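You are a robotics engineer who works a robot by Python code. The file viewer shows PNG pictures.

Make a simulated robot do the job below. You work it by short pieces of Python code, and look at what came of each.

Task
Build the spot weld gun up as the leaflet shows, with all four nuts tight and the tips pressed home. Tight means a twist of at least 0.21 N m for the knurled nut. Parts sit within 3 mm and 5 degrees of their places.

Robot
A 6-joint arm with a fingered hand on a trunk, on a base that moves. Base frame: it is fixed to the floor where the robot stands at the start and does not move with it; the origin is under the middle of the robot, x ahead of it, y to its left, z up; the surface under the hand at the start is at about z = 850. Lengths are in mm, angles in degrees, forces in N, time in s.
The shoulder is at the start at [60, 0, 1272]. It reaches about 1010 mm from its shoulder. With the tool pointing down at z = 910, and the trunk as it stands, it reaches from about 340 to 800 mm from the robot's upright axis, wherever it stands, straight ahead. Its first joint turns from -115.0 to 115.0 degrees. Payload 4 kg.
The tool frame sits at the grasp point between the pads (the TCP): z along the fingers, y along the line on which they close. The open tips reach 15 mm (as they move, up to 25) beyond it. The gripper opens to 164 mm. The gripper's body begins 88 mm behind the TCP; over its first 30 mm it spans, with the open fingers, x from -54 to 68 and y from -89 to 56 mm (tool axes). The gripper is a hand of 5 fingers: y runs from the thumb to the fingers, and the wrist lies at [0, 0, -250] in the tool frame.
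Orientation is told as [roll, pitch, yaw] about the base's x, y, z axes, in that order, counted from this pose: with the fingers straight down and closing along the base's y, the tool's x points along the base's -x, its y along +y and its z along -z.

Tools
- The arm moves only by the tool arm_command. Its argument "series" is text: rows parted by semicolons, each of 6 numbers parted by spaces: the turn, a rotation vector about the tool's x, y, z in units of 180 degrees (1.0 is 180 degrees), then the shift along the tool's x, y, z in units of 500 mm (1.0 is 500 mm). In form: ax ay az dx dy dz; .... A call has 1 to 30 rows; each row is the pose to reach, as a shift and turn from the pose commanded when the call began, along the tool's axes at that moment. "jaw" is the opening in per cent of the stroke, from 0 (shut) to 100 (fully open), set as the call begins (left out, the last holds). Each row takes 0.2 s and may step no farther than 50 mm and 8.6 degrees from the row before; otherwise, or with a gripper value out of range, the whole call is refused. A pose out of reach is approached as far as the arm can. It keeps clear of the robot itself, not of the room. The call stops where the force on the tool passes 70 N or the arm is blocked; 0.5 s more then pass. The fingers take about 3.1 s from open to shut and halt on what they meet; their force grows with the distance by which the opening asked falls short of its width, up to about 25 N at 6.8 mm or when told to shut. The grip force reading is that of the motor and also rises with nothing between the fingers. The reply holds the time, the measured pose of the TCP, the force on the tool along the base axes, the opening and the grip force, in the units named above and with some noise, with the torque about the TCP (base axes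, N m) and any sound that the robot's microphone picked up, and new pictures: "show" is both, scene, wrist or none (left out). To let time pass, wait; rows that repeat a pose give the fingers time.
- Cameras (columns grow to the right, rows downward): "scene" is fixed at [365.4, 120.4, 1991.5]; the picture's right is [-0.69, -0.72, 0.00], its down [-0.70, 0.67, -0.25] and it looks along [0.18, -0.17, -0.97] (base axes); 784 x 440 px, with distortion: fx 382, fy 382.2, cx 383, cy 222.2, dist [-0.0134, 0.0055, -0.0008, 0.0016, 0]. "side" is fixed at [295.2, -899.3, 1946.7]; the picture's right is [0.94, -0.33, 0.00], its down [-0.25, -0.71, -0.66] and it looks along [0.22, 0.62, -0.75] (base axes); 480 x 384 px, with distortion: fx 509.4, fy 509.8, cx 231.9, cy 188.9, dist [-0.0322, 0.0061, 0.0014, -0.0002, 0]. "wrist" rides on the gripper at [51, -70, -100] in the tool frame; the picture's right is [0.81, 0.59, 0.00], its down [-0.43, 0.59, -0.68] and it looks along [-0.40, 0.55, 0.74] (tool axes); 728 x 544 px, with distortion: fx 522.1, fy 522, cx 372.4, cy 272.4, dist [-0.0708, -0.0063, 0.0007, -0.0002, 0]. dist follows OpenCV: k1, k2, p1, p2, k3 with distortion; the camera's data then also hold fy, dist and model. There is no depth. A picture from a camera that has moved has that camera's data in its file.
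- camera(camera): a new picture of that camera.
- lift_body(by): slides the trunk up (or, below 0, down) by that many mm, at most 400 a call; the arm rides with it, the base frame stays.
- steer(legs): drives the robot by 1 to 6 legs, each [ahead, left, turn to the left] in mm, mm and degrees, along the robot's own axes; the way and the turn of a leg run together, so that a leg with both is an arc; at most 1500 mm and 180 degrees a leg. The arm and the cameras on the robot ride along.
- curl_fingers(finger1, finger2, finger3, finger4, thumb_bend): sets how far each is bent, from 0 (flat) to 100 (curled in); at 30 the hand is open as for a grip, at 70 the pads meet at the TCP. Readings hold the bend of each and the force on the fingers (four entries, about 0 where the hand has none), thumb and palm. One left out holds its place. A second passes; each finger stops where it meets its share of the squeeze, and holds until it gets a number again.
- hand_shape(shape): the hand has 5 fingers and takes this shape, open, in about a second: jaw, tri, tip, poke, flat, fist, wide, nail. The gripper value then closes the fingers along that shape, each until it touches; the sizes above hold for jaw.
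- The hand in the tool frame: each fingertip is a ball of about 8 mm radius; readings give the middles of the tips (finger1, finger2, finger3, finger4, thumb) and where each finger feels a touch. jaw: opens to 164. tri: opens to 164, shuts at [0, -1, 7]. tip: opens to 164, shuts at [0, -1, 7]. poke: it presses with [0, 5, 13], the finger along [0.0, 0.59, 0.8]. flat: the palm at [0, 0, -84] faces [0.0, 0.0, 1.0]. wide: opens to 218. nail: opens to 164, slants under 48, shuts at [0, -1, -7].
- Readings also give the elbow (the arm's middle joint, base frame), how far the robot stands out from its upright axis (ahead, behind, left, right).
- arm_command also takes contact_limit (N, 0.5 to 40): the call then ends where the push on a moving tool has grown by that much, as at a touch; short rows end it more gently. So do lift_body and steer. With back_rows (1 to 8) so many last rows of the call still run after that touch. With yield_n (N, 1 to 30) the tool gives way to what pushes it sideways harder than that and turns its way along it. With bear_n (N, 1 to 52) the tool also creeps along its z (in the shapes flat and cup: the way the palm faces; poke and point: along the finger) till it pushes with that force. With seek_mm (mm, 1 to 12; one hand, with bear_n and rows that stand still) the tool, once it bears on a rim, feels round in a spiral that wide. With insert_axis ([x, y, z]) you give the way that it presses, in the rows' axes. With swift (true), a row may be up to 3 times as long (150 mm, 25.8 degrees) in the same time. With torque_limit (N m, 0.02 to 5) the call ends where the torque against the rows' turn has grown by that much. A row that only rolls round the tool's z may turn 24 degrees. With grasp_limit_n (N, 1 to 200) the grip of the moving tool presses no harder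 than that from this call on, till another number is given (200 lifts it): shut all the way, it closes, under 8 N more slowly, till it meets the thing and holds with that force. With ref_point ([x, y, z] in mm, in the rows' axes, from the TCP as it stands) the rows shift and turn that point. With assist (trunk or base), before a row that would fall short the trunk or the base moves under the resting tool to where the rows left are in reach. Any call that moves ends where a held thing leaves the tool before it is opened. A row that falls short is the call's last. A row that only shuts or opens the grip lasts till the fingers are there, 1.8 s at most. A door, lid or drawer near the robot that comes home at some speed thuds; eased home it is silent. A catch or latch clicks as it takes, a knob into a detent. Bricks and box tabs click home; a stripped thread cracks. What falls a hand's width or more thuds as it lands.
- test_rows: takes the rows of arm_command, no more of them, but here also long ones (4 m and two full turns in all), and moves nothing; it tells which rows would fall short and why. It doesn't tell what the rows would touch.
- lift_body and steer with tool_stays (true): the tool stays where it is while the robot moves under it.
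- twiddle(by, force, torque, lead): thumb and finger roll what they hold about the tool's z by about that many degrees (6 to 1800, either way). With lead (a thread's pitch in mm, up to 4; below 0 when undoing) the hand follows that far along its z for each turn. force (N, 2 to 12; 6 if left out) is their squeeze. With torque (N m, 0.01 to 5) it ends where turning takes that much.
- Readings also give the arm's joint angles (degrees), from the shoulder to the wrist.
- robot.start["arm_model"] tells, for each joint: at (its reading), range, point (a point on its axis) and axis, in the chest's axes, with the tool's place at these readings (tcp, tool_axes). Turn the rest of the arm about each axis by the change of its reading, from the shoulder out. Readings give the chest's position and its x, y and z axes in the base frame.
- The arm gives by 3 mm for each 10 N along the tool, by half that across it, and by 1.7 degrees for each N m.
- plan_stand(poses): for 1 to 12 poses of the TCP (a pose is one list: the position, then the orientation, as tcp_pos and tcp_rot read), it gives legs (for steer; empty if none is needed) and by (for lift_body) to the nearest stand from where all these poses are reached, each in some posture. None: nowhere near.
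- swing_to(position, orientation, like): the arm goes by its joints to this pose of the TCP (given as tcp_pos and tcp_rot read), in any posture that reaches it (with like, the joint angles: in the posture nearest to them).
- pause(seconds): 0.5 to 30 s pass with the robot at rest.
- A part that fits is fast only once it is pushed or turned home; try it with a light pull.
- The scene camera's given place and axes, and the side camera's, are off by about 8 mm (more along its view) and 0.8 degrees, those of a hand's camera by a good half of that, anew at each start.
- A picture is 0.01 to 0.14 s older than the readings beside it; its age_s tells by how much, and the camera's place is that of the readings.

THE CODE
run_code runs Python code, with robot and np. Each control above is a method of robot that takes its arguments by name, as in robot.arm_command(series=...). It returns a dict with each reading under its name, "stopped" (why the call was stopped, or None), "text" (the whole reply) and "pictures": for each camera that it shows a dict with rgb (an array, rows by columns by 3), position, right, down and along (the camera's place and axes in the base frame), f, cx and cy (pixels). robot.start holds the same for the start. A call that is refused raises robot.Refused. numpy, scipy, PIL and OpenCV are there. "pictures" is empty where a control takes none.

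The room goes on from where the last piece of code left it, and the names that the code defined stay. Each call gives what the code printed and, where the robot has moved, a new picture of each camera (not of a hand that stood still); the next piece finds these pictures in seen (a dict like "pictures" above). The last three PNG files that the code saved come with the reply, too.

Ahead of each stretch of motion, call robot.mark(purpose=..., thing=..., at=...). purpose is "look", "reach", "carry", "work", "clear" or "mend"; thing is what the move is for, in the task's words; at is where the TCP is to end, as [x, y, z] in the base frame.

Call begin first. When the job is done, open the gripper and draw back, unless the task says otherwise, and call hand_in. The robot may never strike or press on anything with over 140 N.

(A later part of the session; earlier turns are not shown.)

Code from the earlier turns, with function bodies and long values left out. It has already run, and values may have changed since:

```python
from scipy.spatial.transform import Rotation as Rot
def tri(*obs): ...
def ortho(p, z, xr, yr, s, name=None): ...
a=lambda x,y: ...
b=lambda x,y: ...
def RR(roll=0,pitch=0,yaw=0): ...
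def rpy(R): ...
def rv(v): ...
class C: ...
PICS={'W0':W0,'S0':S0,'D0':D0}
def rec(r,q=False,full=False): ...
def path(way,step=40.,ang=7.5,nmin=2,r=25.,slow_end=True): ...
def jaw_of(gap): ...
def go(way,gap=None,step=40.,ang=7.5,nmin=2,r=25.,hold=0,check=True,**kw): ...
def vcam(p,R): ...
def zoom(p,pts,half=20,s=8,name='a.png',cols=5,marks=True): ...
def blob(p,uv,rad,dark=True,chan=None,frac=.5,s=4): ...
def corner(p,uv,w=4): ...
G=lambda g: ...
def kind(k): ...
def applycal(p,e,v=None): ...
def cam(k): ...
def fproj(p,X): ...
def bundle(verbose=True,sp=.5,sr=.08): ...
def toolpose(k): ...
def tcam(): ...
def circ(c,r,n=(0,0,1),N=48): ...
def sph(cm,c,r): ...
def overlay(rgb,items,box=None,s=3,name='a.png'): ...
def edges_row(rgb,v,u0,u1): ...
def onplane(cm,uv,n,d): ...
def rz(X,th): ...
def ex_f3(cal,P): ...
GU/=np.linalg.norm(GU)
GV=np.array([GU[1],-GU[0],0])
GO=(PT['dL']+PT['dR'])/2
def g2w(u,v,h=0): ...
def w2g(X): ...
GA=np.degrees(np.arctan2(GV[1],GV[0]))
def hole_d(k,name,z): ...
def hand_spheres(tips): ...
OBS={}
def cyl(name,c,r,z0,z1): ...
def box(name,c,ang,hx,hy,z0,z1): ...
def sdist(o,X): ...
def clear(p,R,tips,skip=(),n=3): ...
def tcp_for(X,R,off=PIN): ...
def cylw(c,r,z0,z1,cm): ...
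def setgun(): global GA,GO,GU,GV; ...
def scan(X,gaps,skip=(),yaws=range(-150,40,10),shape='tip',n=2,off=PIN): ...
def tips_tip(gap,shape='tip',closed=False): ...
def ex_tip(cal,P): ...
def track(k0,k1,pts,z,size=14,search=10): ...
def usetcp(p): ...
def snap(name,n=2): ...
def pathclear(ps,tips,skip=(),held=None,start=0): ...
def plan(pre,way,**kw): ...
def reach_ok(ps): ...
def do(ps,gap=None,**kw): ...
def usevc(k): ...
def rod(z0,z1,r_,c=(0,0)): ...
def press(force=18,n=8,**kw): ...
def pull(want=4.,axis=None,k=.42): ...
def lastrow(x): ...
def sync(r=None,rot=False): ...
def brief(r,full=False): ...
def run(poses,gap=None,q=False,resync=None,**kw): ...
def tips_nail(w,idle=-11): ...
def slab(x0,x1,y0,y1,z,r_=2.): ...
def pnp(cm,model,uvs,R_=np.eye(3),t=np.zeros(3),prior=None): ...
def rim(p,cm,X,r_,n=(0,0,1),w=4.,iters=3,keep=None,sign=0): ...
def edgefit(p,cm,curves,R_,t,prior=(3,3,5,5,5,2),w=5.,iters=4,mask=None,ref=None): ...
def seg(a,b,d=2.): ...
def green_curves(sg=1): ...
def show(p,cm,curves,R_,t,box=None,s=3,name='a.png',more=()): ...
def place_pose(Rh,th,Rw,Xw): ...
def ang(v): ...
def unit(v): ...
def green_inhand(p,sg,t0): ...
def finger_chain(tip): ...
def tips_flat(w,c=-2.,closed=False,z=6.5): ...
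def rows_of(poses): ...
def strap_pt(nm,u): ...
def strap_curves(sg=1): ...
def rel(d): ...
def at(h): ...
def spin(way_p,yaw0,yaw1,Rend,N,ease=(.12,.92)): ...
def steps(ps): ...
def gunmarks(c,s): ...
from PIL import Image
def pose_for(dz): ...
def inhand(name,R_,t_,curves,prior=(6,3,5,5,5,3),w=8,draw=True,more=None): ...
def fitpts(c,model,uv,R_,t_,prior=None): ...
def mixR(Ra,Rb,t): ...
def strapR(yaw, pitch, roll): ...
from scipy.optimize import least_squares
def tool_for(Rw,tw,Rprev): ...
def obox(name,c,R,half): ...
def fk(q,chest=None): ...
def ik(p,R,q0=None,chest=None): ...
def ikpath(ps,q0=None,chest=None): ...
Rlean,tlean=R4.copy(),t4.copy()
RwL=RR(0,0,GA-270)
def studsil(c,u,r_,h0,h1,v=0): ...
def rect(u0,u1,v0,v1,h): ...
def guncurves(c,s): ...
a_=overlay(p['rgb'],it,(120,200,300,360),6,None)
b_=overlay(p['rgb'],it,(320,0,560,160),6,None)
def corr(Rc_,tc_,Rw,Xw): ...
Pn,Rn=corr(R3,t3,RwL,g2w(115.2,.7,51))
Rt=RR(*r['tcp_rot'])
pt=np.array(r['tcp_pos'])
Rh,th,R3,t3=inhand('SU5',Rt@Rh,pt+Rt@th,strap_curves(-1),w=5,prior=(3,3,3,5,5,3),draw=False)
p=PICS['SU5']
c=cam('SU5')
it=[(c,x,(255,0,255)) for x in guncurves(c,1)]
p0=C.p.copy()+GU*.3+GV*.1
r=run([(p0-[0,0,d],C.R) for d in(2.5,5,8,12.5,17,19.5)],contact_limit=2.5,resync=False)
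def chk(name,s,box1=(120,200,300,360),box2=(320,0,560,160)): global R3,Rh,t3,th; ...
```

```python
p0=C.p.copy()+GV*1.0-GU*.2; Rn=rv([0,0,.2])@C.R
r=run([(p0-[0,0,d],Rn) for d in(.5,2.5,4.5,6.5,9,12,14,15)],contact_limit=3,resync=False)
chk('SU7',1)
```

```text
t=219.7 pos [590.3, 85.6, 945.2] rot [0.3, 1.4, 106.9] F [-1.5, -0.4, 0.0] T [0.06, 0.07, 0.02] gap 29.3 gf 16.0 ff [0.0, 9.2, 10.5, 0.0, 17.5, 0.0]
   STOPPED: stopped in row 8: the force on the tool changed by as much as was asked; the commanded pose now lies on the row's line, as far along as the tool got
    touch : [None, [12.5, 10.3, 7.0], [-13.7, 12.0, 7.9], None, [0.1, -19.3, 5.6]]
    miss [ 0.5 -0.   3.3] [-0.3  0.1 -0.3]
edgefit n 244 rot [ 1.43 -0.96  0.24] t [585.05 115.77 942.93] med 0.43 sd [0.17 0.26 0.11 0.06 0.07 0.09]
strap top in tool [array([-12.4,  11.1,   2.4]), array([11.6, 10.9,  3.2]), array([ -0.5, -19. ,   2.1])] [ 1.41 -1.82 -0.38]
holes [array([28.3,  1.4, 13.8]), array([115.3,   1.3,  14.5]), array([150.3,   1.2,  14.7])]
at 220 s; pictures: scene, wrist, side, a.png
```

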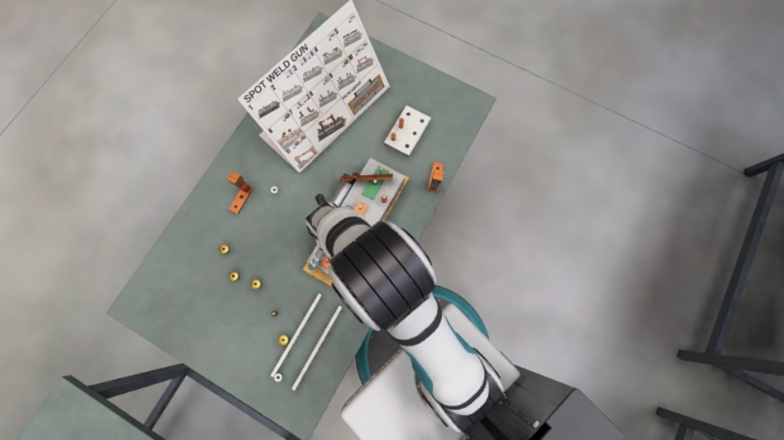

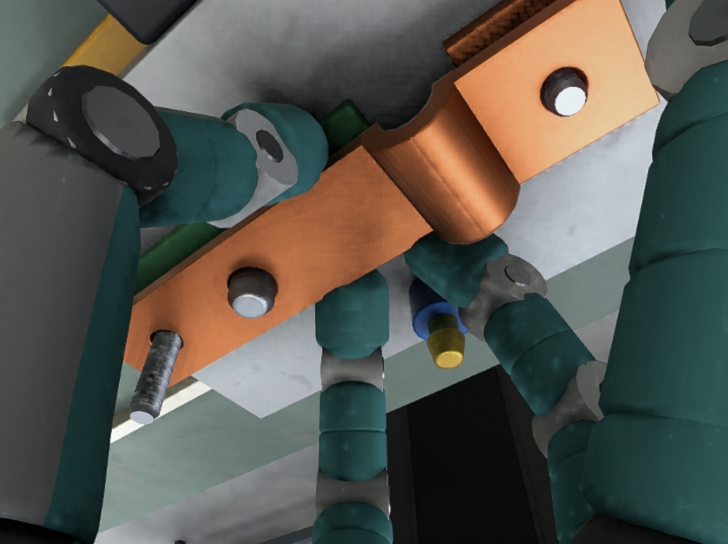

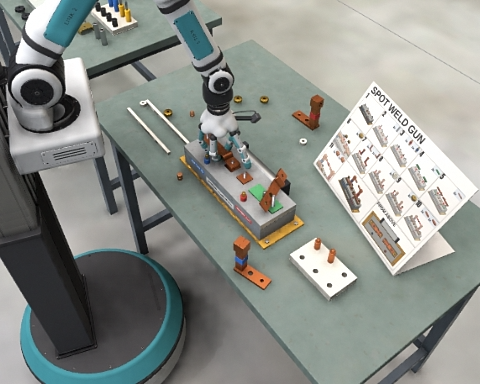

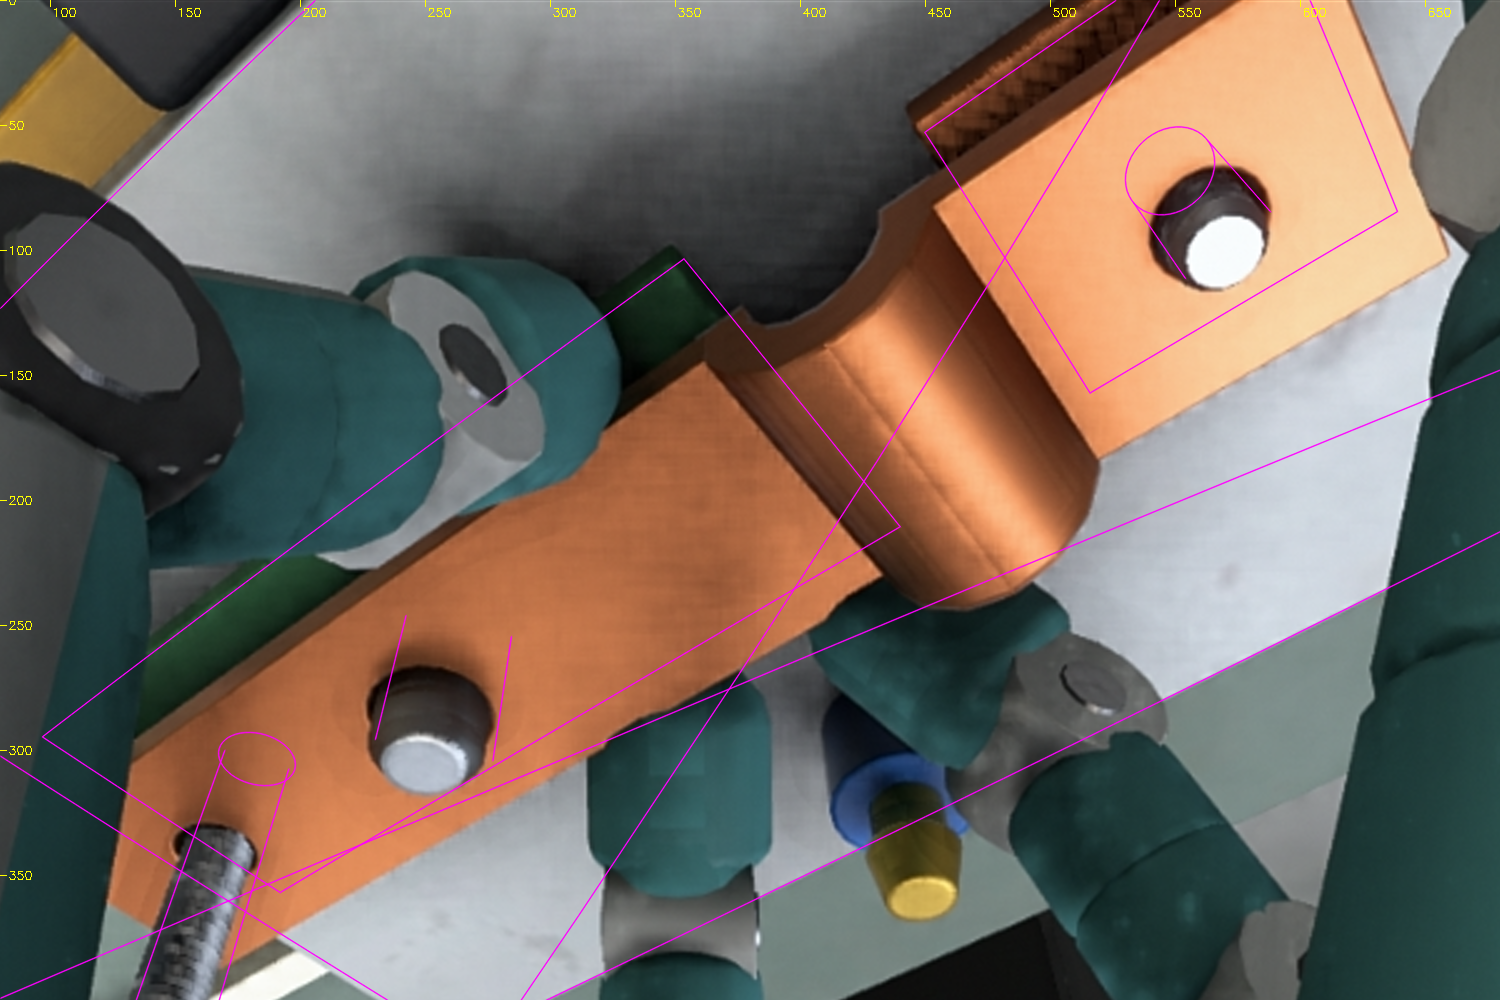

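```python
box('strapL',g2w(90.3,0),GA,15,77.8,GO[2]+4,GO[2]+9.6); box('humpL',g2w(55.8,0),GA,15,12,GO[2]+4,GO[2]+20)
print(OBS['cylinder'])
# bracket corners from two earlier views
for uvs in ([('ST15',(427,354)),('ST21',(538,238))],[('ST15',(383,287)),('ST21',(520,180))]):
    X=tri(*[(cam(k),uv) for k,uv in uvs]); print(w2g(X[0]).round(1),X[1])
def facegrip(Rs_,ts_,x,depth,beta,thumb_under=True):
    R=Rs_@rv([90-beta,0,0])
    if thumb_under: R=R@rv([0,0,180])
    return ts_+Rs_@[x,15-depth,2.5]-R@np.array([0,-1.2,6.3]),R
for beta in(0,10,15,20,25):
    P,R=facegrip(Rlean,tlean,-29,9,beta)
    qq=ik(P,R,np.array([20,35,0,110,0,30,20.]))
    print(beta,rpy(R).round(0),w2g(P).round(0),qq[0].round(0),round(qq[1],1)); print('   ',clear(P,R,tips_tip(17),n=6))
    print('   ',w2g(P+R@[113,-36,-11]).round(0),w2g(P+R@[-113,-36,-11]).round(0),w2g(P+R@[88,-29,5]).round(0),w2g(P+R@[-88,-29,5]).round(0))
```

```text
('b', array([694.69,  28.36]), np.float64(17.391242755664308), 25, 102, 852.0, np.float64(927.1487027196811))
[-87.3 104.5 -18.2] [array([-0.2, -0.3]), array([0.1, 0.3])]
[-84.3  69.7 -19.8] [array([0.1, 0.6]), array([-0. , -0.5])]
0 [  44.   -7. -133.] [-105.   32.   24.] [ 10.  42.   0. 125.  52. -35. -25.] 0.0
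    [(-10.6, 'cylinder', 'f1.2'), (-2.8, 'greenR', 'f5.2'), (-2.2, 'cstudR', 'f5.0'), (-1.1, 'gun', 'f5.2'), (-0.2, 'ramph', 'f2.2'), (2.1, 'padR', 'f5.0')]
    [-21. 110.  -7.] [-132.  -84.   21.] [-48.  96. -11.] [-134.  -56.   11.]
10 [  34.   -7. -133.] [-106.   32.   24.] [  12.   39.    0.  121. -109.   23.  133.] 0.0
    [(-6.3, 'cylinder', 'f1.2'), (-0.1, 'greenR', 'f5.2'), (0.2, 'ramph', 'f2.2'), (1.0, 'gun', 'f5.2'), (3.3, 'ramp', 'f2.2'), (5.2, 'cstudR', 'f5.0')]
    [-20. 110.  -1.] [-131.  -84.   27.] [-45.  95.  -7.] [-132.  -57.   15.]
15 [  29.   -7. -133.] [-106.   32.   24.] [ 14.  39.   0. 119. -91.  19. 115.] 0.0
    [(-4.7, 'cylinder', 'f1.2'), (0.2, 'ramph', 'f2.2'), (0.8, 'greenR', 'f5.2'), (2.1, 'gun', 'f5.2'), (3.0, 'ramp', 'f2.2'), (8.7, 'cstudR', 'f5.0')]
    [-19. 111.   3.] [-130.  -84.   31.] [-44.  95.  -5.] [-131.  -57.   17.]
20 [  24.   -7. -133.] [-107.   33.   24.] [ 15.  39.   0. 116. -68.  18.  91.] 0.0
    [(-2.5, 'cylinder', 'f1.2'), (0.1, 'ramph', 'f2.2'), (1.5, 'greenR', 'f5.2'), (2.6, 'ramp', 'f2.2'), (3.3, 'gun', 'f5.2'), (12.8, 'cstudR', 'f5.0')]
    [-19. 111.   6.] [-130.  -84.   34.] [-43.  95.  -2.] [-130.  -57.   19.]
25 [  19.   -7. -133.] [-107.   33.   25.] [ 16.  39.   0. 112. -46.  20.  69.] 0.0
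    [(-0.2, 'cylinder', 'f1.2'), (-0.1, 'ramph', 'f2.2'), (2.1, 'ramp', 'f3.2'), (2.5, 'greenR', 'f5.2'), (4.5, 'gun', 'f5.2'), (17.2, 'dowR', 'f5.2')]
    [-19. 112.  10.] [-130.  -83.   37.] [-42.  94.  -0.] [-129.  -57.   21.]
at 220 s; pictures: none, as the robot has not moved
```

```python
box('cylinder',OBS['cylinder'][1],GA,25,102,852,GO[2]-8)
Pf,Rf=facegrip(Rlean,tlean,-27.5,10,20); pre=Pf-Rf[:,2]*34
p0=C.p.copy(); R0_=C.R.copy()
ps=plan([(p0,R0_),(p0+[0,0,3],R0_)],[(p0+[0,0,48],mixR(R0_,Rf,.05)),(g2w(-30,15,82),mixR(R0_,Rf,.7)),(pre,Rf)],step=35,ang=8.2,r=25)
print(len(ps),steps(ps),pathclear(ps,tips_tip(40),start=2)); print(ikpath(ps)[::3].round(0))
robot.mark(purpose='clear',thing='copper strap (left)',at=(p0+[0,0,45]).round(1).tolist())
reach_ok(ps)
r=run(ps[:5],gap=41,resync=False)
robot.mark(purpose='mend',thing='copper strap (right), leaning on the dowel',at=Pf.round(1).tolist())
r=run(ps[5:],gap=24)
print(r['joint angles'])
p=snap('SV1',2); c=cam('SV1')
under=[c_+[0,0,5] for c_ in strap_curves(1)]
show(p,c,under,Rlean,tlean,None,2,'a.png',gunmarks(c,-1))
```

```text
19 (np.float64(23.8), np.float64(8.1)) [(3.1, 'humpL', 'f2.2', 2), (8.7, 'strapL', 'f5.2', 2), (11.3, 'fitL2', 'f3.2', 2), (17.3, 'ramph', 'f2.2', 18)]
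[[  4.  31.   0. 126.  -3.  22. 162.   0.]
 [  3.  26.   0. 126.  -7.  29. 156.   0.]
 [  4.  27.   0. 123. -16.  33. 140.   0.]
 [  5.  28.   0. 121. -27.  33. 124.   0.]
 [  7.  28.   0. 120. -37.  30. 107.   0.]
 [ 11.  31.   0. 120. -51.  24.  93.   0.]
 [ 14.  34.   0. 119. -62.  20.  85.   0.]]
t=222.0 pos [599.0, 68.8, 995.0] rot [3.8, 3.3, 124.5] F [-0.5, 0.1, 0.2] T [0.03, 0.0, 0.01] gap 42.9 gf 0.1 ff [0.0, 0.0, 0.0, 0.0, 0.0, 0.0]
    miss [ 1.8 -1.7  0.7] [0.1 0.1 0.2]
t=225.2 pos [673.2, -77.5, 979.3] rot [23.8, -7.4, -132.8] F [0.3, -0.1, -0.4] T [-0.03, -0.01, 0.02] gap 23.5 gf 0.1 ff [0.0, 0.0, 0.0, 0.0, 0.1, 0.0]
    miss [ 0.4 -1.2  1. ] [-0.3  0.2  0.3]
[13.7, 33.3, 0.0, 118.7, -61.1, 19.9, 84.4]
at 225 s; pictures: scene, wrist, side, a.png
```

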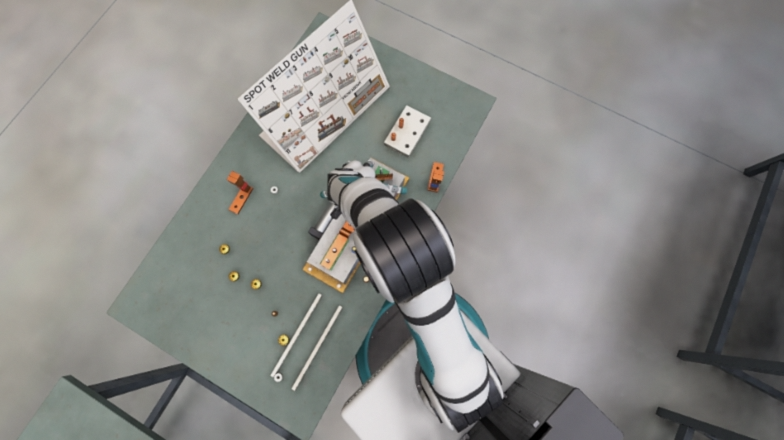

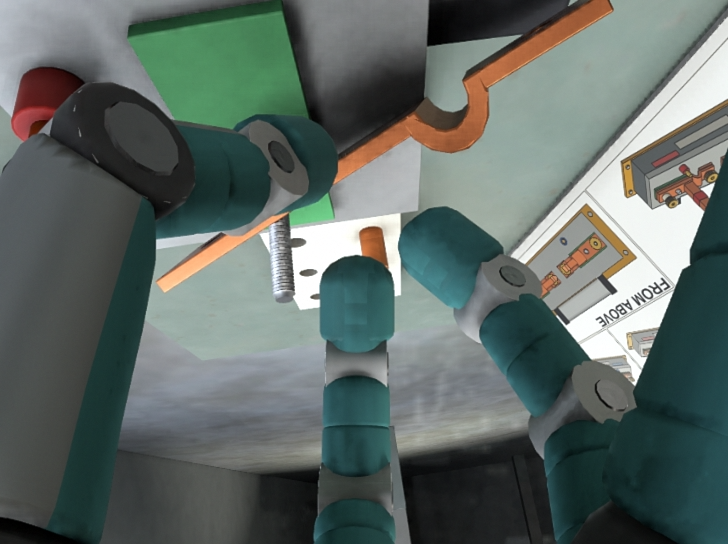

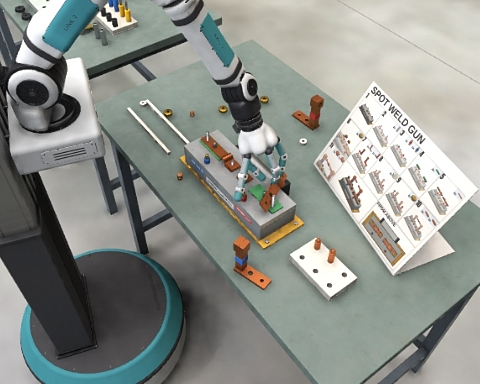

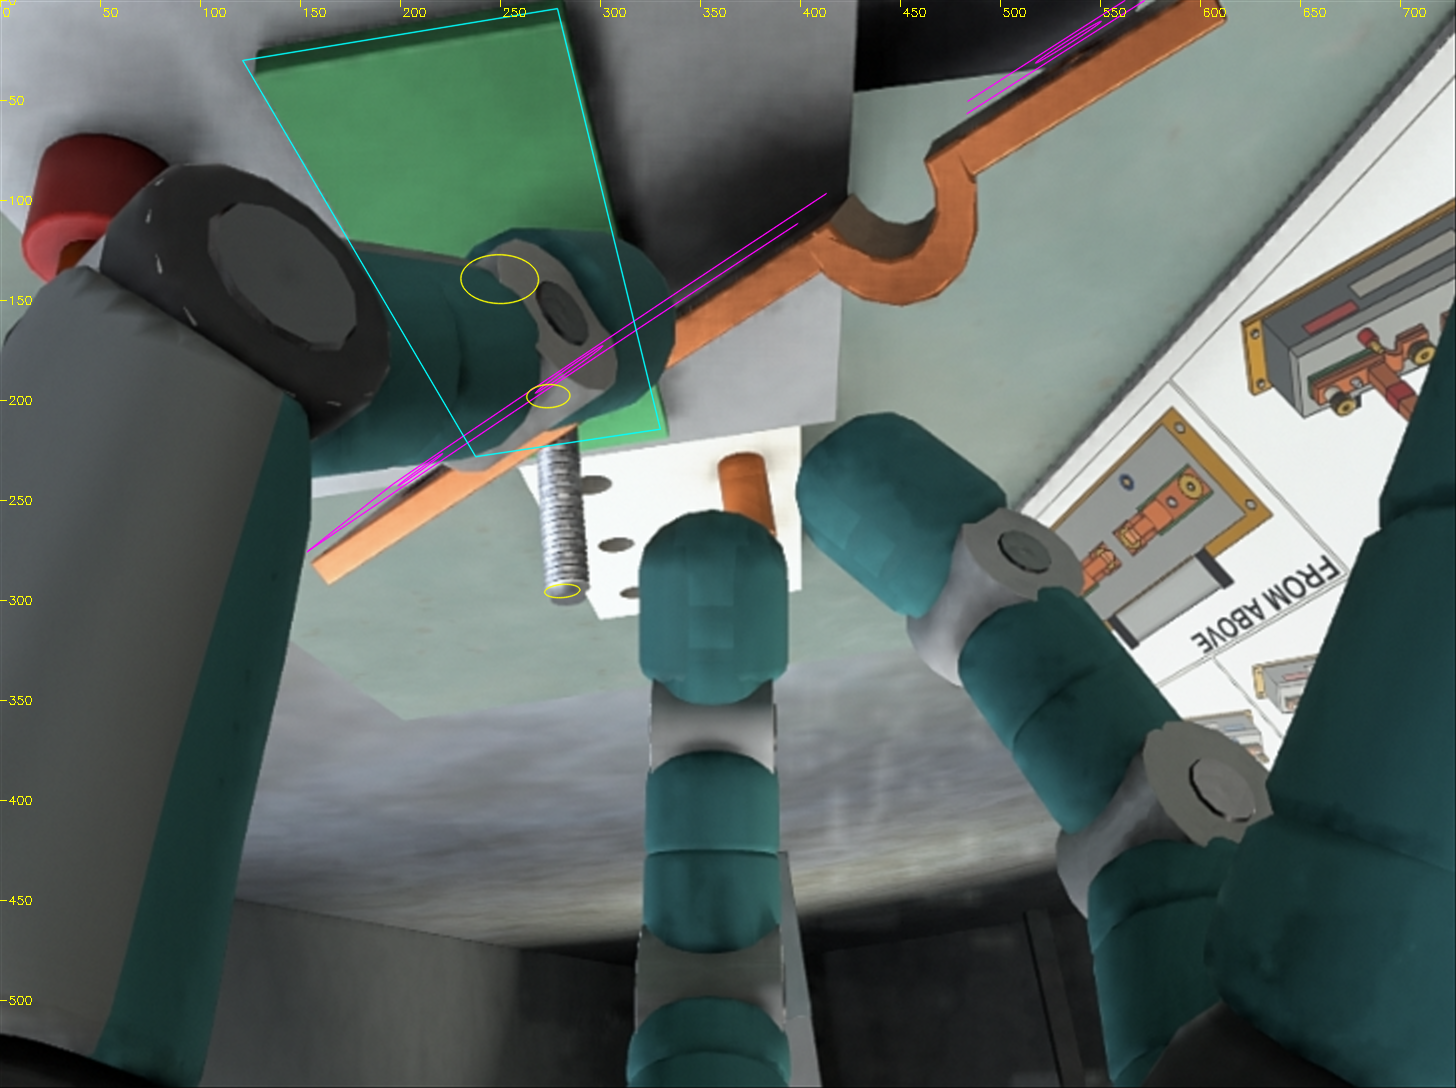

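```python
R4,t4=fitpts(c,[(53,15,5),(53,15,0),(-102.5,15,0),(-47.4,15,0),(-71,15,0),(-52.3,15,5),(-66,15,5)],[(156,282),(164,291),(612,20),(411,136),(487,88),(414,113),(463,80)],Rlean,tlean,prior=[2,2,2,6,6,6])
side=[seg((-47,15,0),(53,15,0)),seg((-47,15,5),(53,15,5)),seg((-102.5,15,0),(-72,15,0)),seg((-102.5,15,5),(-68,15,5)),seg((53,15,0),(53,15,5),1),seg((-102.5,15,0),(-102.5,15,5),1)]
show(p,c,side+[seg((-102.5,-15,5),(53,-15,5))],R4,t4,(130,0,640,310),3,'a.png')
r=C.last; Rt=RR(*r['tcp_rot']); pt=np.array(r['tcp_pos'])
s=least_squares(lambda x:Rot.from_matrix(strapR(*x).T@R4).as_rotvec(),[0,0,0]); print('yaw,pitch,roll',s.x.round(1))
for x in (-102.5,-47,-28,0,53): print(x,'gun',[w2g(t4+R4@[x,y,z]).round(1) for y,z in((15,5),(-15,5))])
print('grip point in tool',Rt.T@(t4+R4@[-27.5,5,2.5]-pt))
```

```text
res [-1.1 -1.9  0.3  0.5 -1.8 -3.1 -0.8  1.8  2.5  1.3  1.9 -1.3 -1.   2.6]
yaw,pitch,roll [-60.3   6.4 -46.7]
-102.5 gun [array([-66.9,  92.4,  16.4]), array([-86. , 100.5,  -5.3])]
-47 gun [array([-94.2,  44.5,  22.6]), array([-113.3,   52.6,    0.9])]
-28 gun [array([-103.6,   28.1,   24.8]), array([-122.7,   36.2,    3.1])]
0 gun [array([-117.4,    3.9,   27.9]), array([-136.4,   12. ,    6.2])]
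53 gun [array([-143.4,  -41.8,   33.8]), array([-162.5,  -33.8,   12.1])]
grip point in tool [-0.56 -0.55 40.09]
at 225 s; pictures: a.png
```

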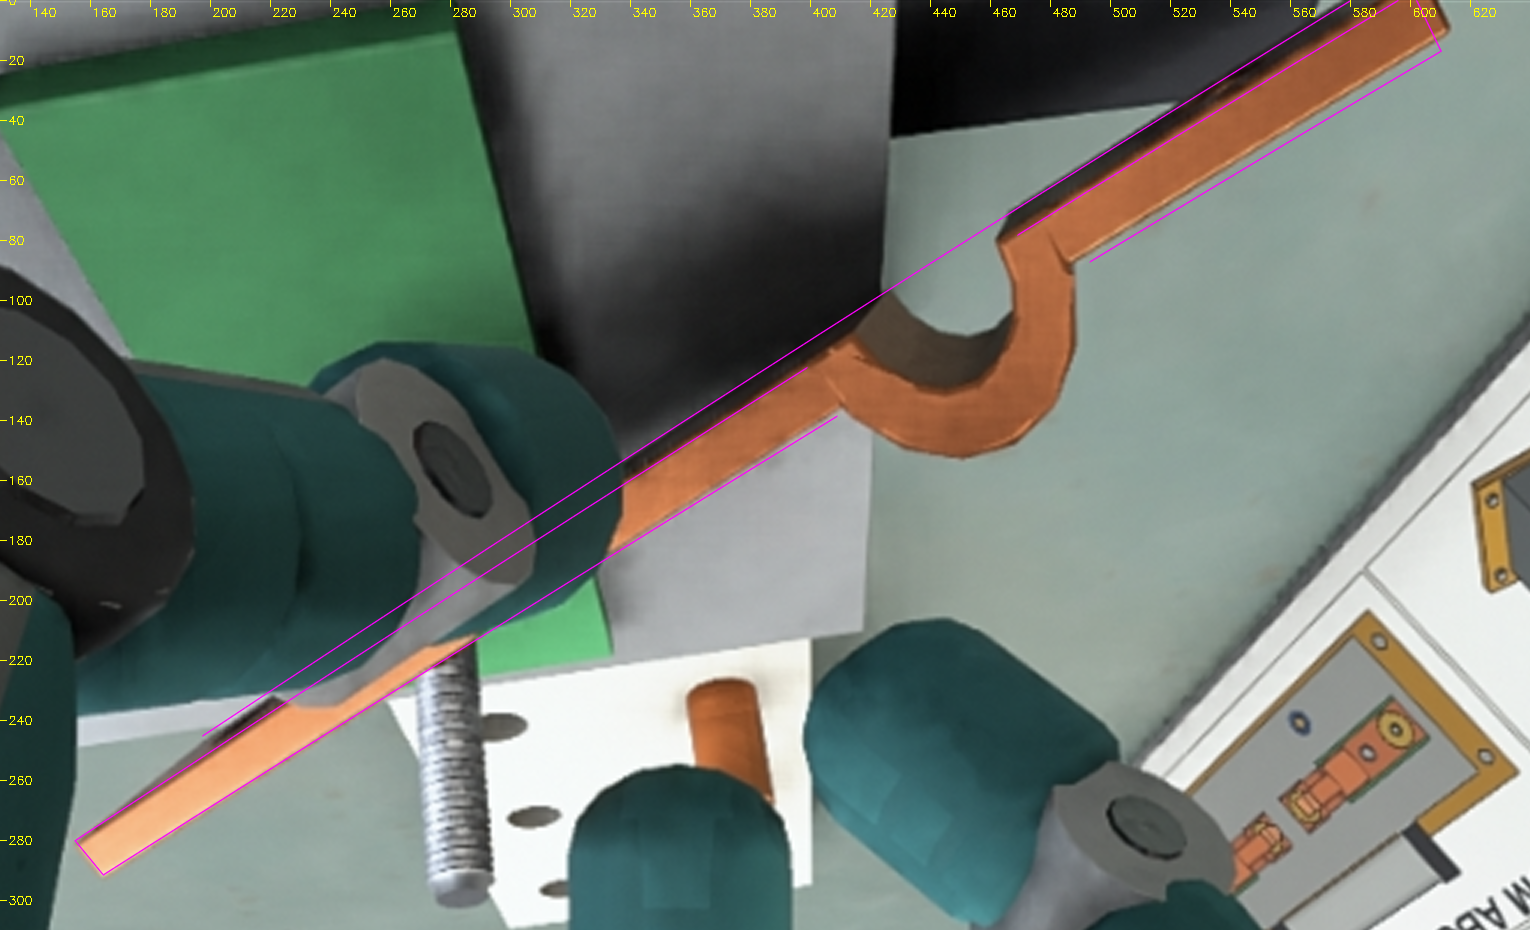

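```python
Rlean,tlean=R4,t4
g=Rt.T@(t4+R4@[-27.5,5.3,2.0]-pt); Pn=C.p+C.R@(g-np.array([0,-1.6,6.3])); ax=C.R[:,2]
r=run([(Pn-ax*d,C.R) for d in(27,19,12,7,3,0)],gap=18,contact_limit=3.5,resync=False)
print(r['fingertips'])
if not r['stopped'] or np.linalg.norm(C.p-Pn)<3:
    r=run([(C.p,C.R),(C.p+[0,0,.7],C.R),(C.p+[0,0,1.5],C.R)],gap=0,grasp_limit_n=14,resync=False); print(r['fingertips'])
p=snap('SV2',2); c=cam('SV2'); show(p,c,side+[seg((-102.5,-15,5),(53,-15,5))],R4,t4,None,2,'a.png')
```

```text
t=227.7 pos [681.8, -90.3, 948.7] rot [23.8, -7.4, -133.0] F [-0.5, -0.1, 1.2] T [0.0, 0.0, 0.01] gap 17.9 gf 0.0 ff [0.1, 0.1, 0.1, 0.0, 1.0, 0.0]
    touch : [None, None, None, None, [-4.4, -19.2, 14.0]]
    miss [ 1.1 -0.6 -0.1] [-0.3  0.2  0.1]
[[112.5, -35.7, -11.6], [9.8, 13.9, 6.5], [-10.4, 13.8, 5.7], [-109.4, -34.8, -8.2], [0.0, -15.7, 6.3]]
t=229.6 pos [680.5, -89.3, 949.8] rot [23.8, -7.4, -133.0] F [-0.7, 0.5, -0.9] T [0.0, -0.02, -0.01] gap 4.0 gf 15.0 ff [0.1, 10.8, 9.3, 0.0, 11.9, 0.0]
    touch : [None, [1.8, 3.7, 7.0], [-3.2, 3.5, 7.0], None, [-0.3, -4.1, 5.0]]
    miss [-0.2  0.4 -0.5] [-0.3  0.2  0.1]
[[98.4, -32.0, 1.5], [6.1, 6.4, 8.0], [-6.3, 7.0, 6.9], [-98.4, -32.6, 0.3], [0.8, -9.2, 6.1]]
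at 230 s; pictures: scene, wrist, side, a.png
```

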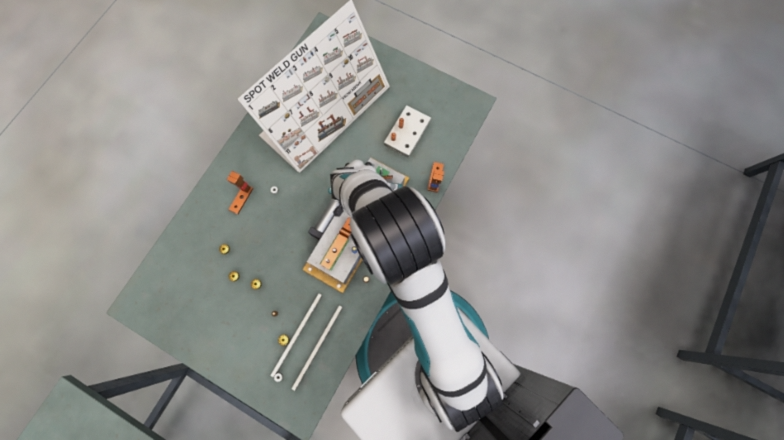

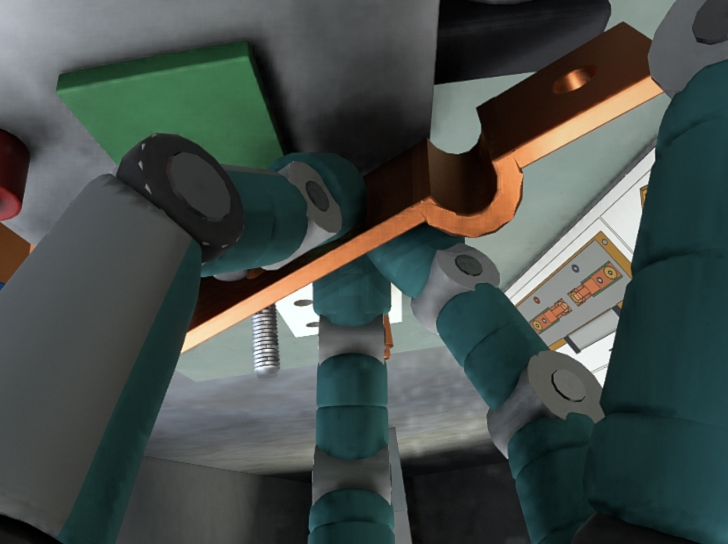

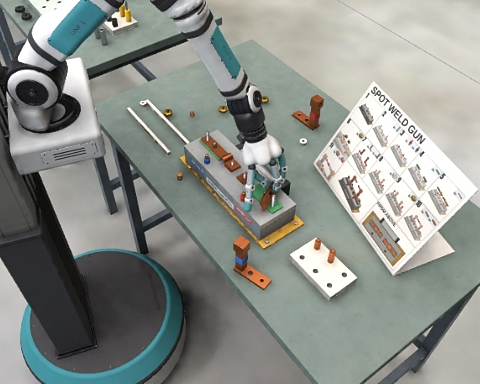

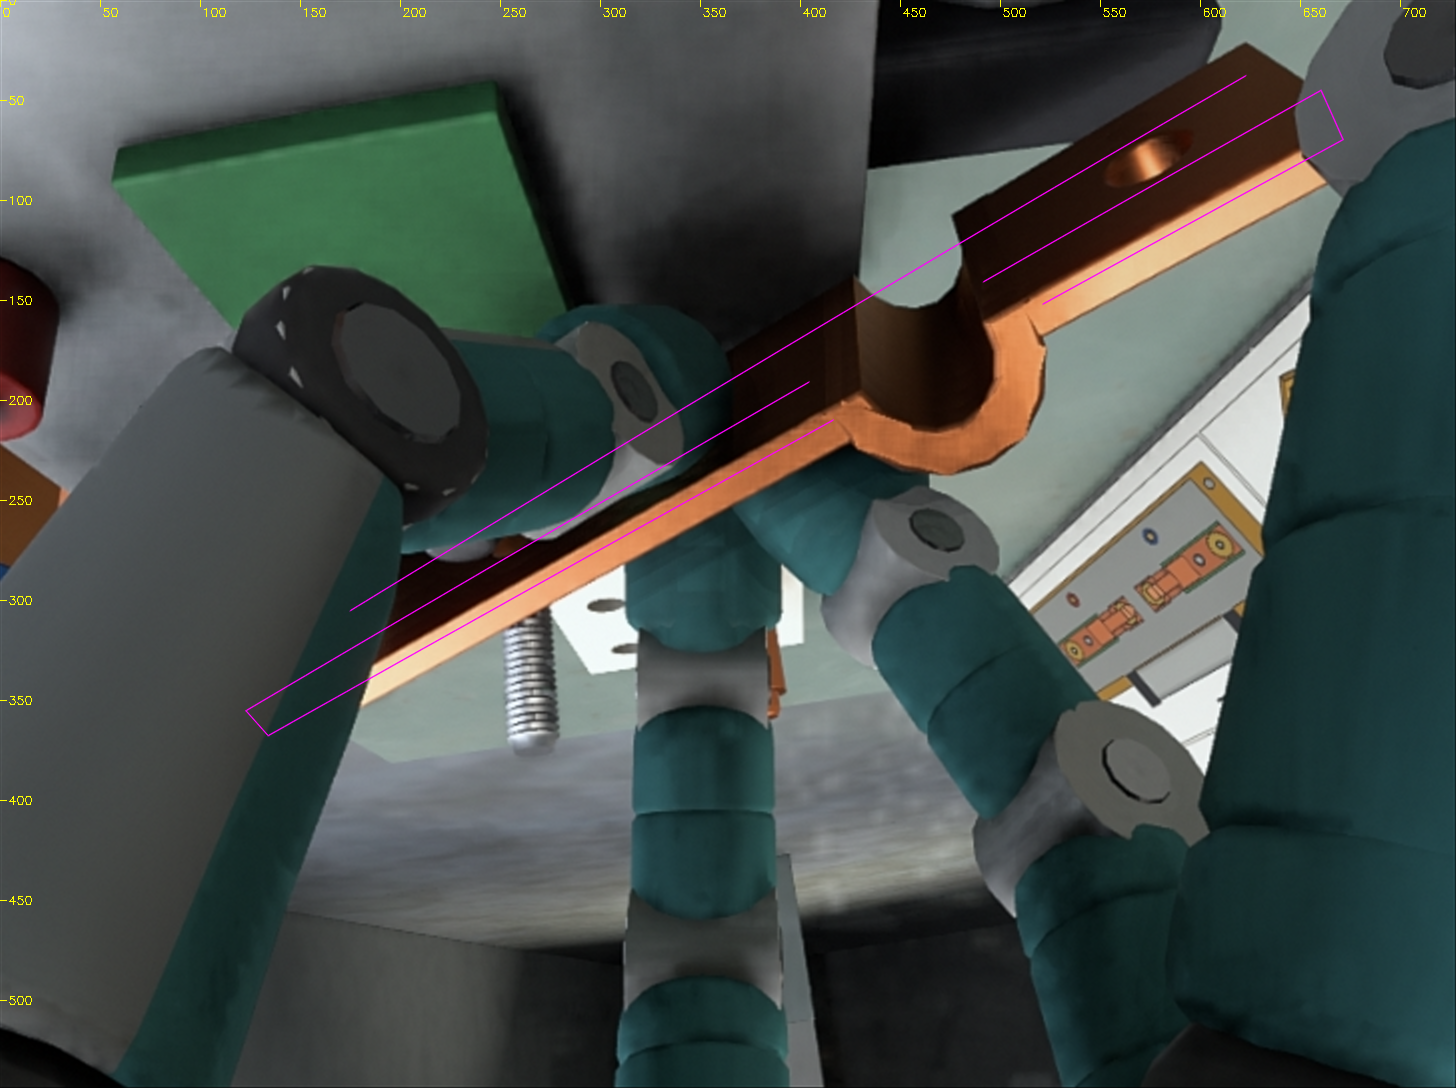

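```python
R5,t5=fitpts(c,[(-102.5,-15,4),(-66,-15,4),(-52.3,-15,4),(-66,15,4),(-52.3,15,4),(-71,15,0),(-47.4,15,0),(-87,0,4)],[(623,22),(476,108),(427,138),(493,162),(430,198),(521,167),(425,221),(573,80)],R4@rv([-15,0,0]),t4,prior=[15,5,5,6,6,6])
edge=[seg((-47,15,0),(53,15,0)),seg((-47,15,4),(53,15,4)),seg((-102.5,15,0),(-72,15,0)),seg((-102.5,15,4),(-68,15,4)),seg((-102.5,-15,4),(-67,-15,4)),seg((-52,-15,4),(-30,-15,4)),seg((-102.5,-15,4),(-102.5,15,4))]
R5,t5=edgefit(p,c,edge,R5,t5,w=4,mask=lambda uv:(uv[:,0]>190)&(uv[:,0]<645))
show(p,c,edge+[circ((-87,0,4),4.7)],R5,t5,(150,0,700,380),2.6,'a.png')
r=C.last; Rt=RR(*r['tcp_rot']); pt=np.array(r['tcp_pos']); Rh,th=Rt.T@R5,Rt.T@(t5-pt)
s=least_squares(lambda x:Rot.from_matrix(strapR(*x).T@R5).as_rotvec(),[0,0,0]); print('yaw,pitch,roll',s.x.round(1))
print('contacts in strap',[(Rh.T@(np.array(q)-th)).round(1) for q in r['touch'] if q])
print(Rot.from_matrix((rv([90,0,0])@rv([0,0,180]))@Rh).as_rotvec(degrees=True))
for k in('rail1','rail2'): print(k,w2g(np.r_[OBS[k][1],862]))
```

```text
res [-1.5 -0.5  0.5  0.2  1.4 -0.5 -1.7  1.5  1.7 -1.2  2.6 -0.7 -3.1  0.6  0.2  0.5]
edgefit n 101 rot [-2.08 -0.66 -1.64] t [ 657.76 -107.09  951.18] med 0.28 sd [0.53 0.63 1.05 1.15 1.18 1.1 ]
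yaw,pitch,roll [-62.2   7.6 -58.3]
contacts in strap [array([-30.6,  -7.1,  -6.9]), array([-25.6,  -7.2,  -6.9]), array([-28.3,  -4.2,   0.5])]
[ 7.65 -1.69  1.13]
rail1 [371.44 -16.52 -61.48]
rail2 [371.76 -87.15 -61.48]
at 230 s; pictures: a.png
```

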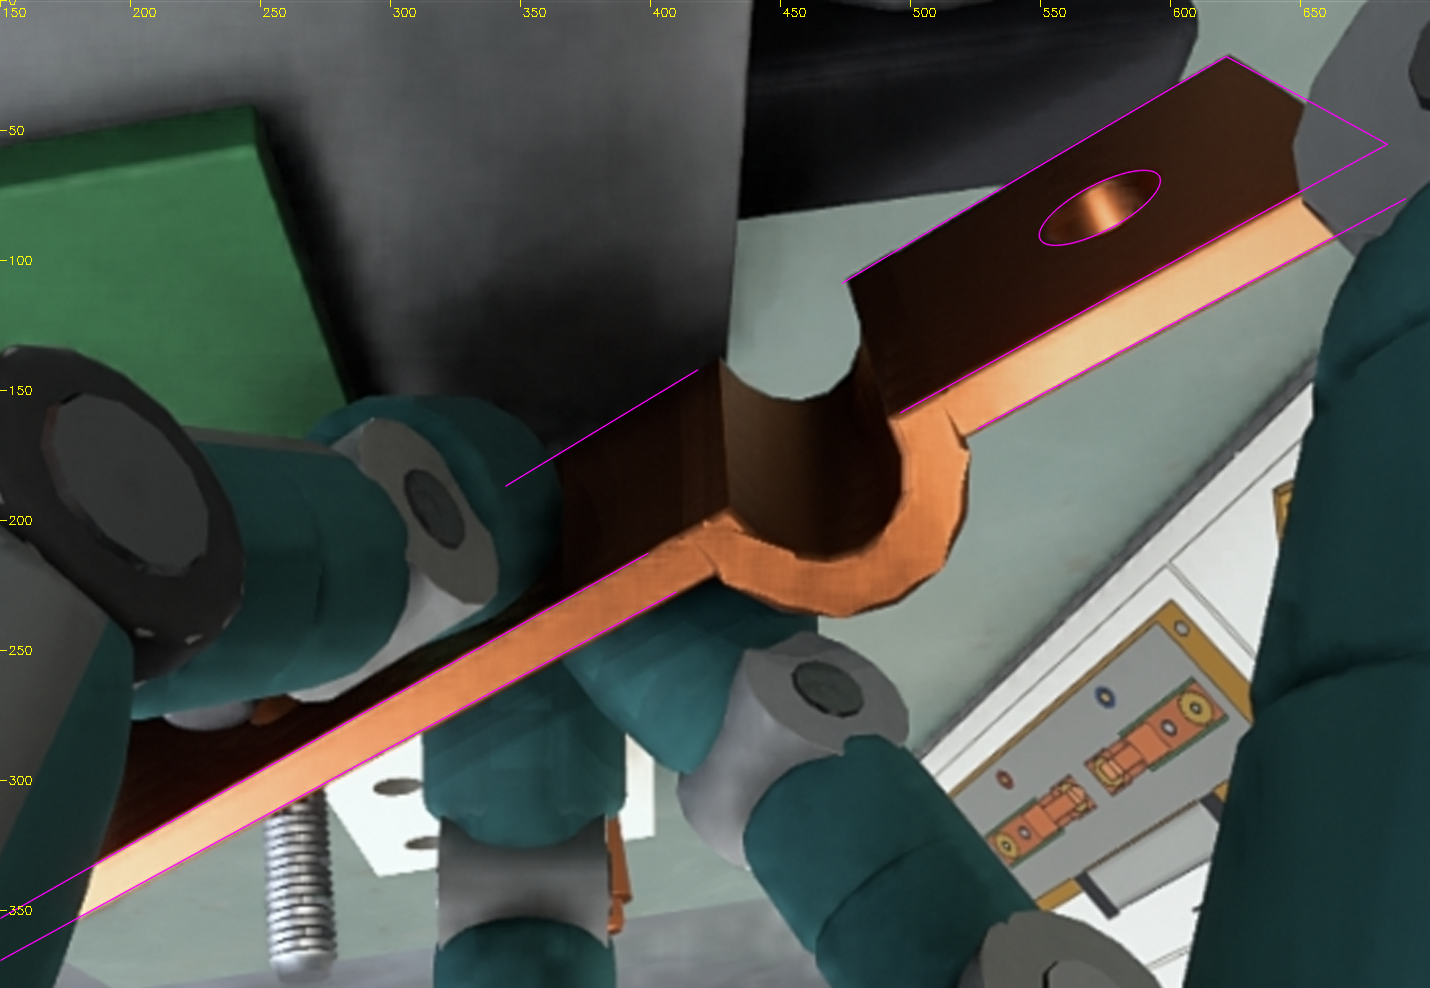

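```python
tch=r['touch']; aT=pt+Rt@np.array(tch[4])
uv=np.array([(623,22),(476,108),(427,138),(493,162),(430,198),(521,167),(425,221),(573,80)],float)
def f(x):
    T=x[6]; M=np.array([(-102.5,-15,T),(x[7],-15,T),(x[8],-15,T),(x[7],15,T),(x[8],15,T),(-71,15,0),(-47.4,15,0),(-87,0,T)])
    R_=rv(x[:3])@R5; t_=t5+x[3:6]
    e=[]
    for (u_,v_),zz in(((190,331.5),T),((190,348.5),0)):
        L=fproj(c,np.array([t_+R_@[0,15,zz],t_+R_@[50,15,zz]])); d=unit(L[1]-L[0]); e.append(np.cross(d,np.array([u_,v_])-L[0]))
    q=R_.T@(aT-t_)
    return np.r_[(fproj(c,M@R_.T+t_)-uv).ravel(),e,(q[2]-(T-.3))*3,(x[7]+66)/2,(x[8]+52.3)/2]
s=least_squares(f,[0,0,0,0,0,0,4.5,-66,-52.3]); print(s.x.round(2),s.fun.round(1))
R6,t6=rv(s.x[:3])@R5,t5+s.x[3:6]; Rh,th=Rt.T@R6,Rt.T@(t6-pt)
print('contacts in strap',[(Rh.T@(np.array(q)-th)).round(1) for q in r['touch'] if q])
print(Rot.from_matrix((rv([90,0,0])@rv([0,0,180]))@Rh).as_rotvec(degrees=True))
for x in (-102.5,-47,-28,0,53): print(x,'gun',[w2g(t6+R6@[x,y,z]).round(1) for y,z in((15,4),(-15,4))])
```

```text
[  2.1    0.54   1.55   5.93  -5.65  -5.37   4.24 -66.15 -51.79] [-1.4 -0.4  1.2 -0.4 -0.1  0.  -0.9  0.5 -0.3 -0.8  3.2 -0.3 -2.4  0.6  0.3  0.4  0.3 -0.6  1.2 -0.1  0.3]
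contacts in strap [array([-29.7,   0.8,  -3.2]), array([-24.7,   0.9,  -3.1]), array([-27.5,   3.6,   4.3])]
[ 6.02 -0.65 -0.7 ]
-102.5 gun [array([-66. ,  93. ,  21.7]), array([-80.4,  97.8,  -4.2])]
-47 gun [array([-93.1,  45. ,  28. ]), array([-107.6,   49.8,    2.1])]
-28 gun [array([-102.5,   28.6,   30.1]), array([-116.9,   33.4,    4.3])]
0 gun [array([-116.2,    4.4,   33.3]), array([-130.6,    9.2,    7.4])]
53 gun [array([-142.1,  -41.4,   39.3]), array([-156.6,  -36.6,   13.4])]
at 230 s; pictures: none, as the robot has not moved
```

```python
Rw=RR(0,0,GA-180)@rv([-49,0,0]); low=np.array([0,-15,4.])
Xl=g2w(360,-16.5,0); Xl[2]=862.6
Ps,Rs_=place_pose(Rh,th,Rw,Xl-Rw@low); print(w2g(Ps),rpy(Rs_))
p0=C.p.copy(); R0_=C.R.copy()
hov=Ps+[0,0,16]
way=[(p0+[0,0,42]+GU*4,R0_),(g2w(-40,10,92),RR(8,-2,-105)),(g2w(130,-20,95),RR(0,0,-50)),(g2w(300,-42,70),mixR(RR(0,0,0),Rs_,.45)),(hov+[0,0,45],Rs_),(hov,Rs_)]
ps=path(way,step=38,ang=8.2,r=40)
held=np.array([np.r_[th+Rh@[x,y,2],2] for x in np.linspace(-100,51,25) for y in(-13,0,13)])
for k in('ramp','ramph'): OBS.pop(k,None)
print(len(ps),steps(ps),pathclear(ps,tips_tip(4,closed=True),held=held,start=1),pathclear(ps,tips_tip(4),start=1))
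print(ikpath(ps+[(Ps,Rs_)])[::2].round(0))
print(clear(Ps,Rs_,tips_tip(20),n=4),clear(Ps-GU*25,Rs_,tips_tip(20),n=4),clear(Ps,Rs_,tips_tip(4,closed=True),n=3))
```

```text
[348.04 -44.46 -40.61] [34.98 -0.95 17.28]
24 (np.float64(32.1), np.float64(8.0)) [(10.6, 'studR', 'held', 1), (11.1, 'dowR', 'held', 1), (16.9, 'rail1', 'held', 23), (16.9, 'rail2', 'held', 23)] [(22.4, 'dowR', 'f5.2', 1), (25.6, 'rail1', 'f5.2', 23), (26.3, 'table', 'f1.2', 23), (31.9, 'greenR', 'f5.2', 1)]
[[  15.   36.    0.  117.  -62.   19.   85.    0.]
 [  16.   28.    0.  120.  -30.   20.   41.    0.]
 [  16.   25.    0.  121.   -8.   24.    6.    0.]
 [  13.   23.    0.  124.   -2.   27.  -11.    0.]
 [   8.   20.    0.  128.   -1.   28.  -23.    0.]
 [   3.   18.    0.  131.   -0.   29.  -34.    0.]
 [  -2.   17.    0.  134.    4.   28.  -49.    0.]
 [  -6.   16.    0.  137.   14.   26.  -69.    0.]
 [ -11.   16.    0.  139.   26.   25.  -91.    0.]
 [ -14.   18.    0.  140.   39.   25. -115.    0.]
 [ -13.   28.    0.  138.   64.   31. -151.    0.]
 [ -12.   41.    0.  134.   78.   36. -172.    0.]
 [ -12.   46.    0.  131.   82.   35. -177.    0.]]
[(8.5, 'table', 'f5.2'), (14.8, 'rail1', 'f5.2'), (25.4, 'tipP', 'f4.2'), (27.1, 'rail2', 'f2.2')] [(8.5, 'table', 'f5.2'), (14.9, 'rail1', 'f5.2'), (23.7, 'gun', 'cam'), (27.0, 'rail2', 'f2.2')] [(1.3, 'table', 'f1.2'), (16.2, 'rail1', 'f5.2'), (21.3, 'tipP', 'f4.2')]
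at 230 s; pictures: none, as the robot has not moved
```

```python
Rw=RR(0,0,GA-180)@rv([-61,0,0])
Ps,Rs_=place_pose(Rh,th,Rw,Xl-Rw@low); print(w2g(Ps),rpy(Rs_))
hov=Ps+[0,0,14]
way=[(p0+[0,0,42]+GU*4,R0_),(g2w(-40,10,92),RR(8,-2,-105)),(g2w(130,-20,95),RR(0,0,-50)),(g2w(300,-42,70),mixR(RR(0,0,0),Rs_,.5)),(hov+[0,0,45],Rs_),(hov,Rs_)]
ps=path(way,step=38,ang=8.2,r=40)
print(len(ps),steps(ps),pathclear(ps,tips_tip(4,closed=True),held=held,start=1))
Q=ikpath(ps+[(Ps,Rs_),(Ps-GU*25,Rs_)]); print(Q[-4:].round(0))
assert abs(Q[:,6]).max()<169
robot.mark(purpose='mend',thing='copper strap (right): back onto the rails for a sure grip',at=Ps.round(1).tolist())
r=do(ps,grasp_limit_n=18)
print(r['fingertips'])
p=snap('SV3',2); c=cam('SV3'); Rt=RR(*r['tcp_rot']); pt=np.array(r['tcp_pos'])
rails=[(c,np.array([np.r_[g2w(u_,v_+s_,0)[:2],862.5] for u_ in(245,500)]),(0,255,255)) for v_ in(-16.5,-87.1) for s_ in(-4.7,4.7)]
rails=[(c,seg(x[1][0],x[1][1]),x[2]) for x in rails]
show(p,c,edge+[circ((-87,0,4),4.7)],Rt@Rh,pt+Rt@th,None,2,'a.png',rails)
```

```text
[352.51 -44.46 -38.57] [22.98 -0.91 17.48]
23 (np.float64(37.5), np.float64(8.2)) [(10.8, 'studR', 'held', 1), (11.3, 'dowR', 'held', 1), (14.8, 'rail1', 'held', 22), (14.8, 'rail2', 'held', 22)]
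[[ -20.   36.    0.  136.   75.   24. -161.    0.]
 [ -20.   38.    0.  135.   78.   23. -164.    0.]
 [ -20.   41.    0.  134.   82.   23. -168.    0.]
 [ -16.   41.    0.  134.   78.   23. -169.    0.]]
t=234.8 pos [471.6, 328.6, 897.5] rot [22.7, -0.7, 17.7] F [-0.8, -0.8, -2.6] T [-0.03, 0.02, -0.01] gap 2.7 gf 17.6 ff [0.0, 15.1, 13.2, 0.0, 15.8, 0.0]
    touch : [None, [2.3, 4.3, 6.7], [-3.2, 4.0, 6.1], None, [0.8, -3.8, 6.2]]
    miss [ 0.3 -0.3 -1.4] [-0.3  0.1  0.2]
[[90.2, -28.6, 5.4], [5.2, 7.3, 6.7], [-5.6, 6.6, 5.9], [-98.4, -32.6, 0.3], [0.8, -9.2, 6.1]]
at 235 s; pictures: scene, wrist, side, a.png
```

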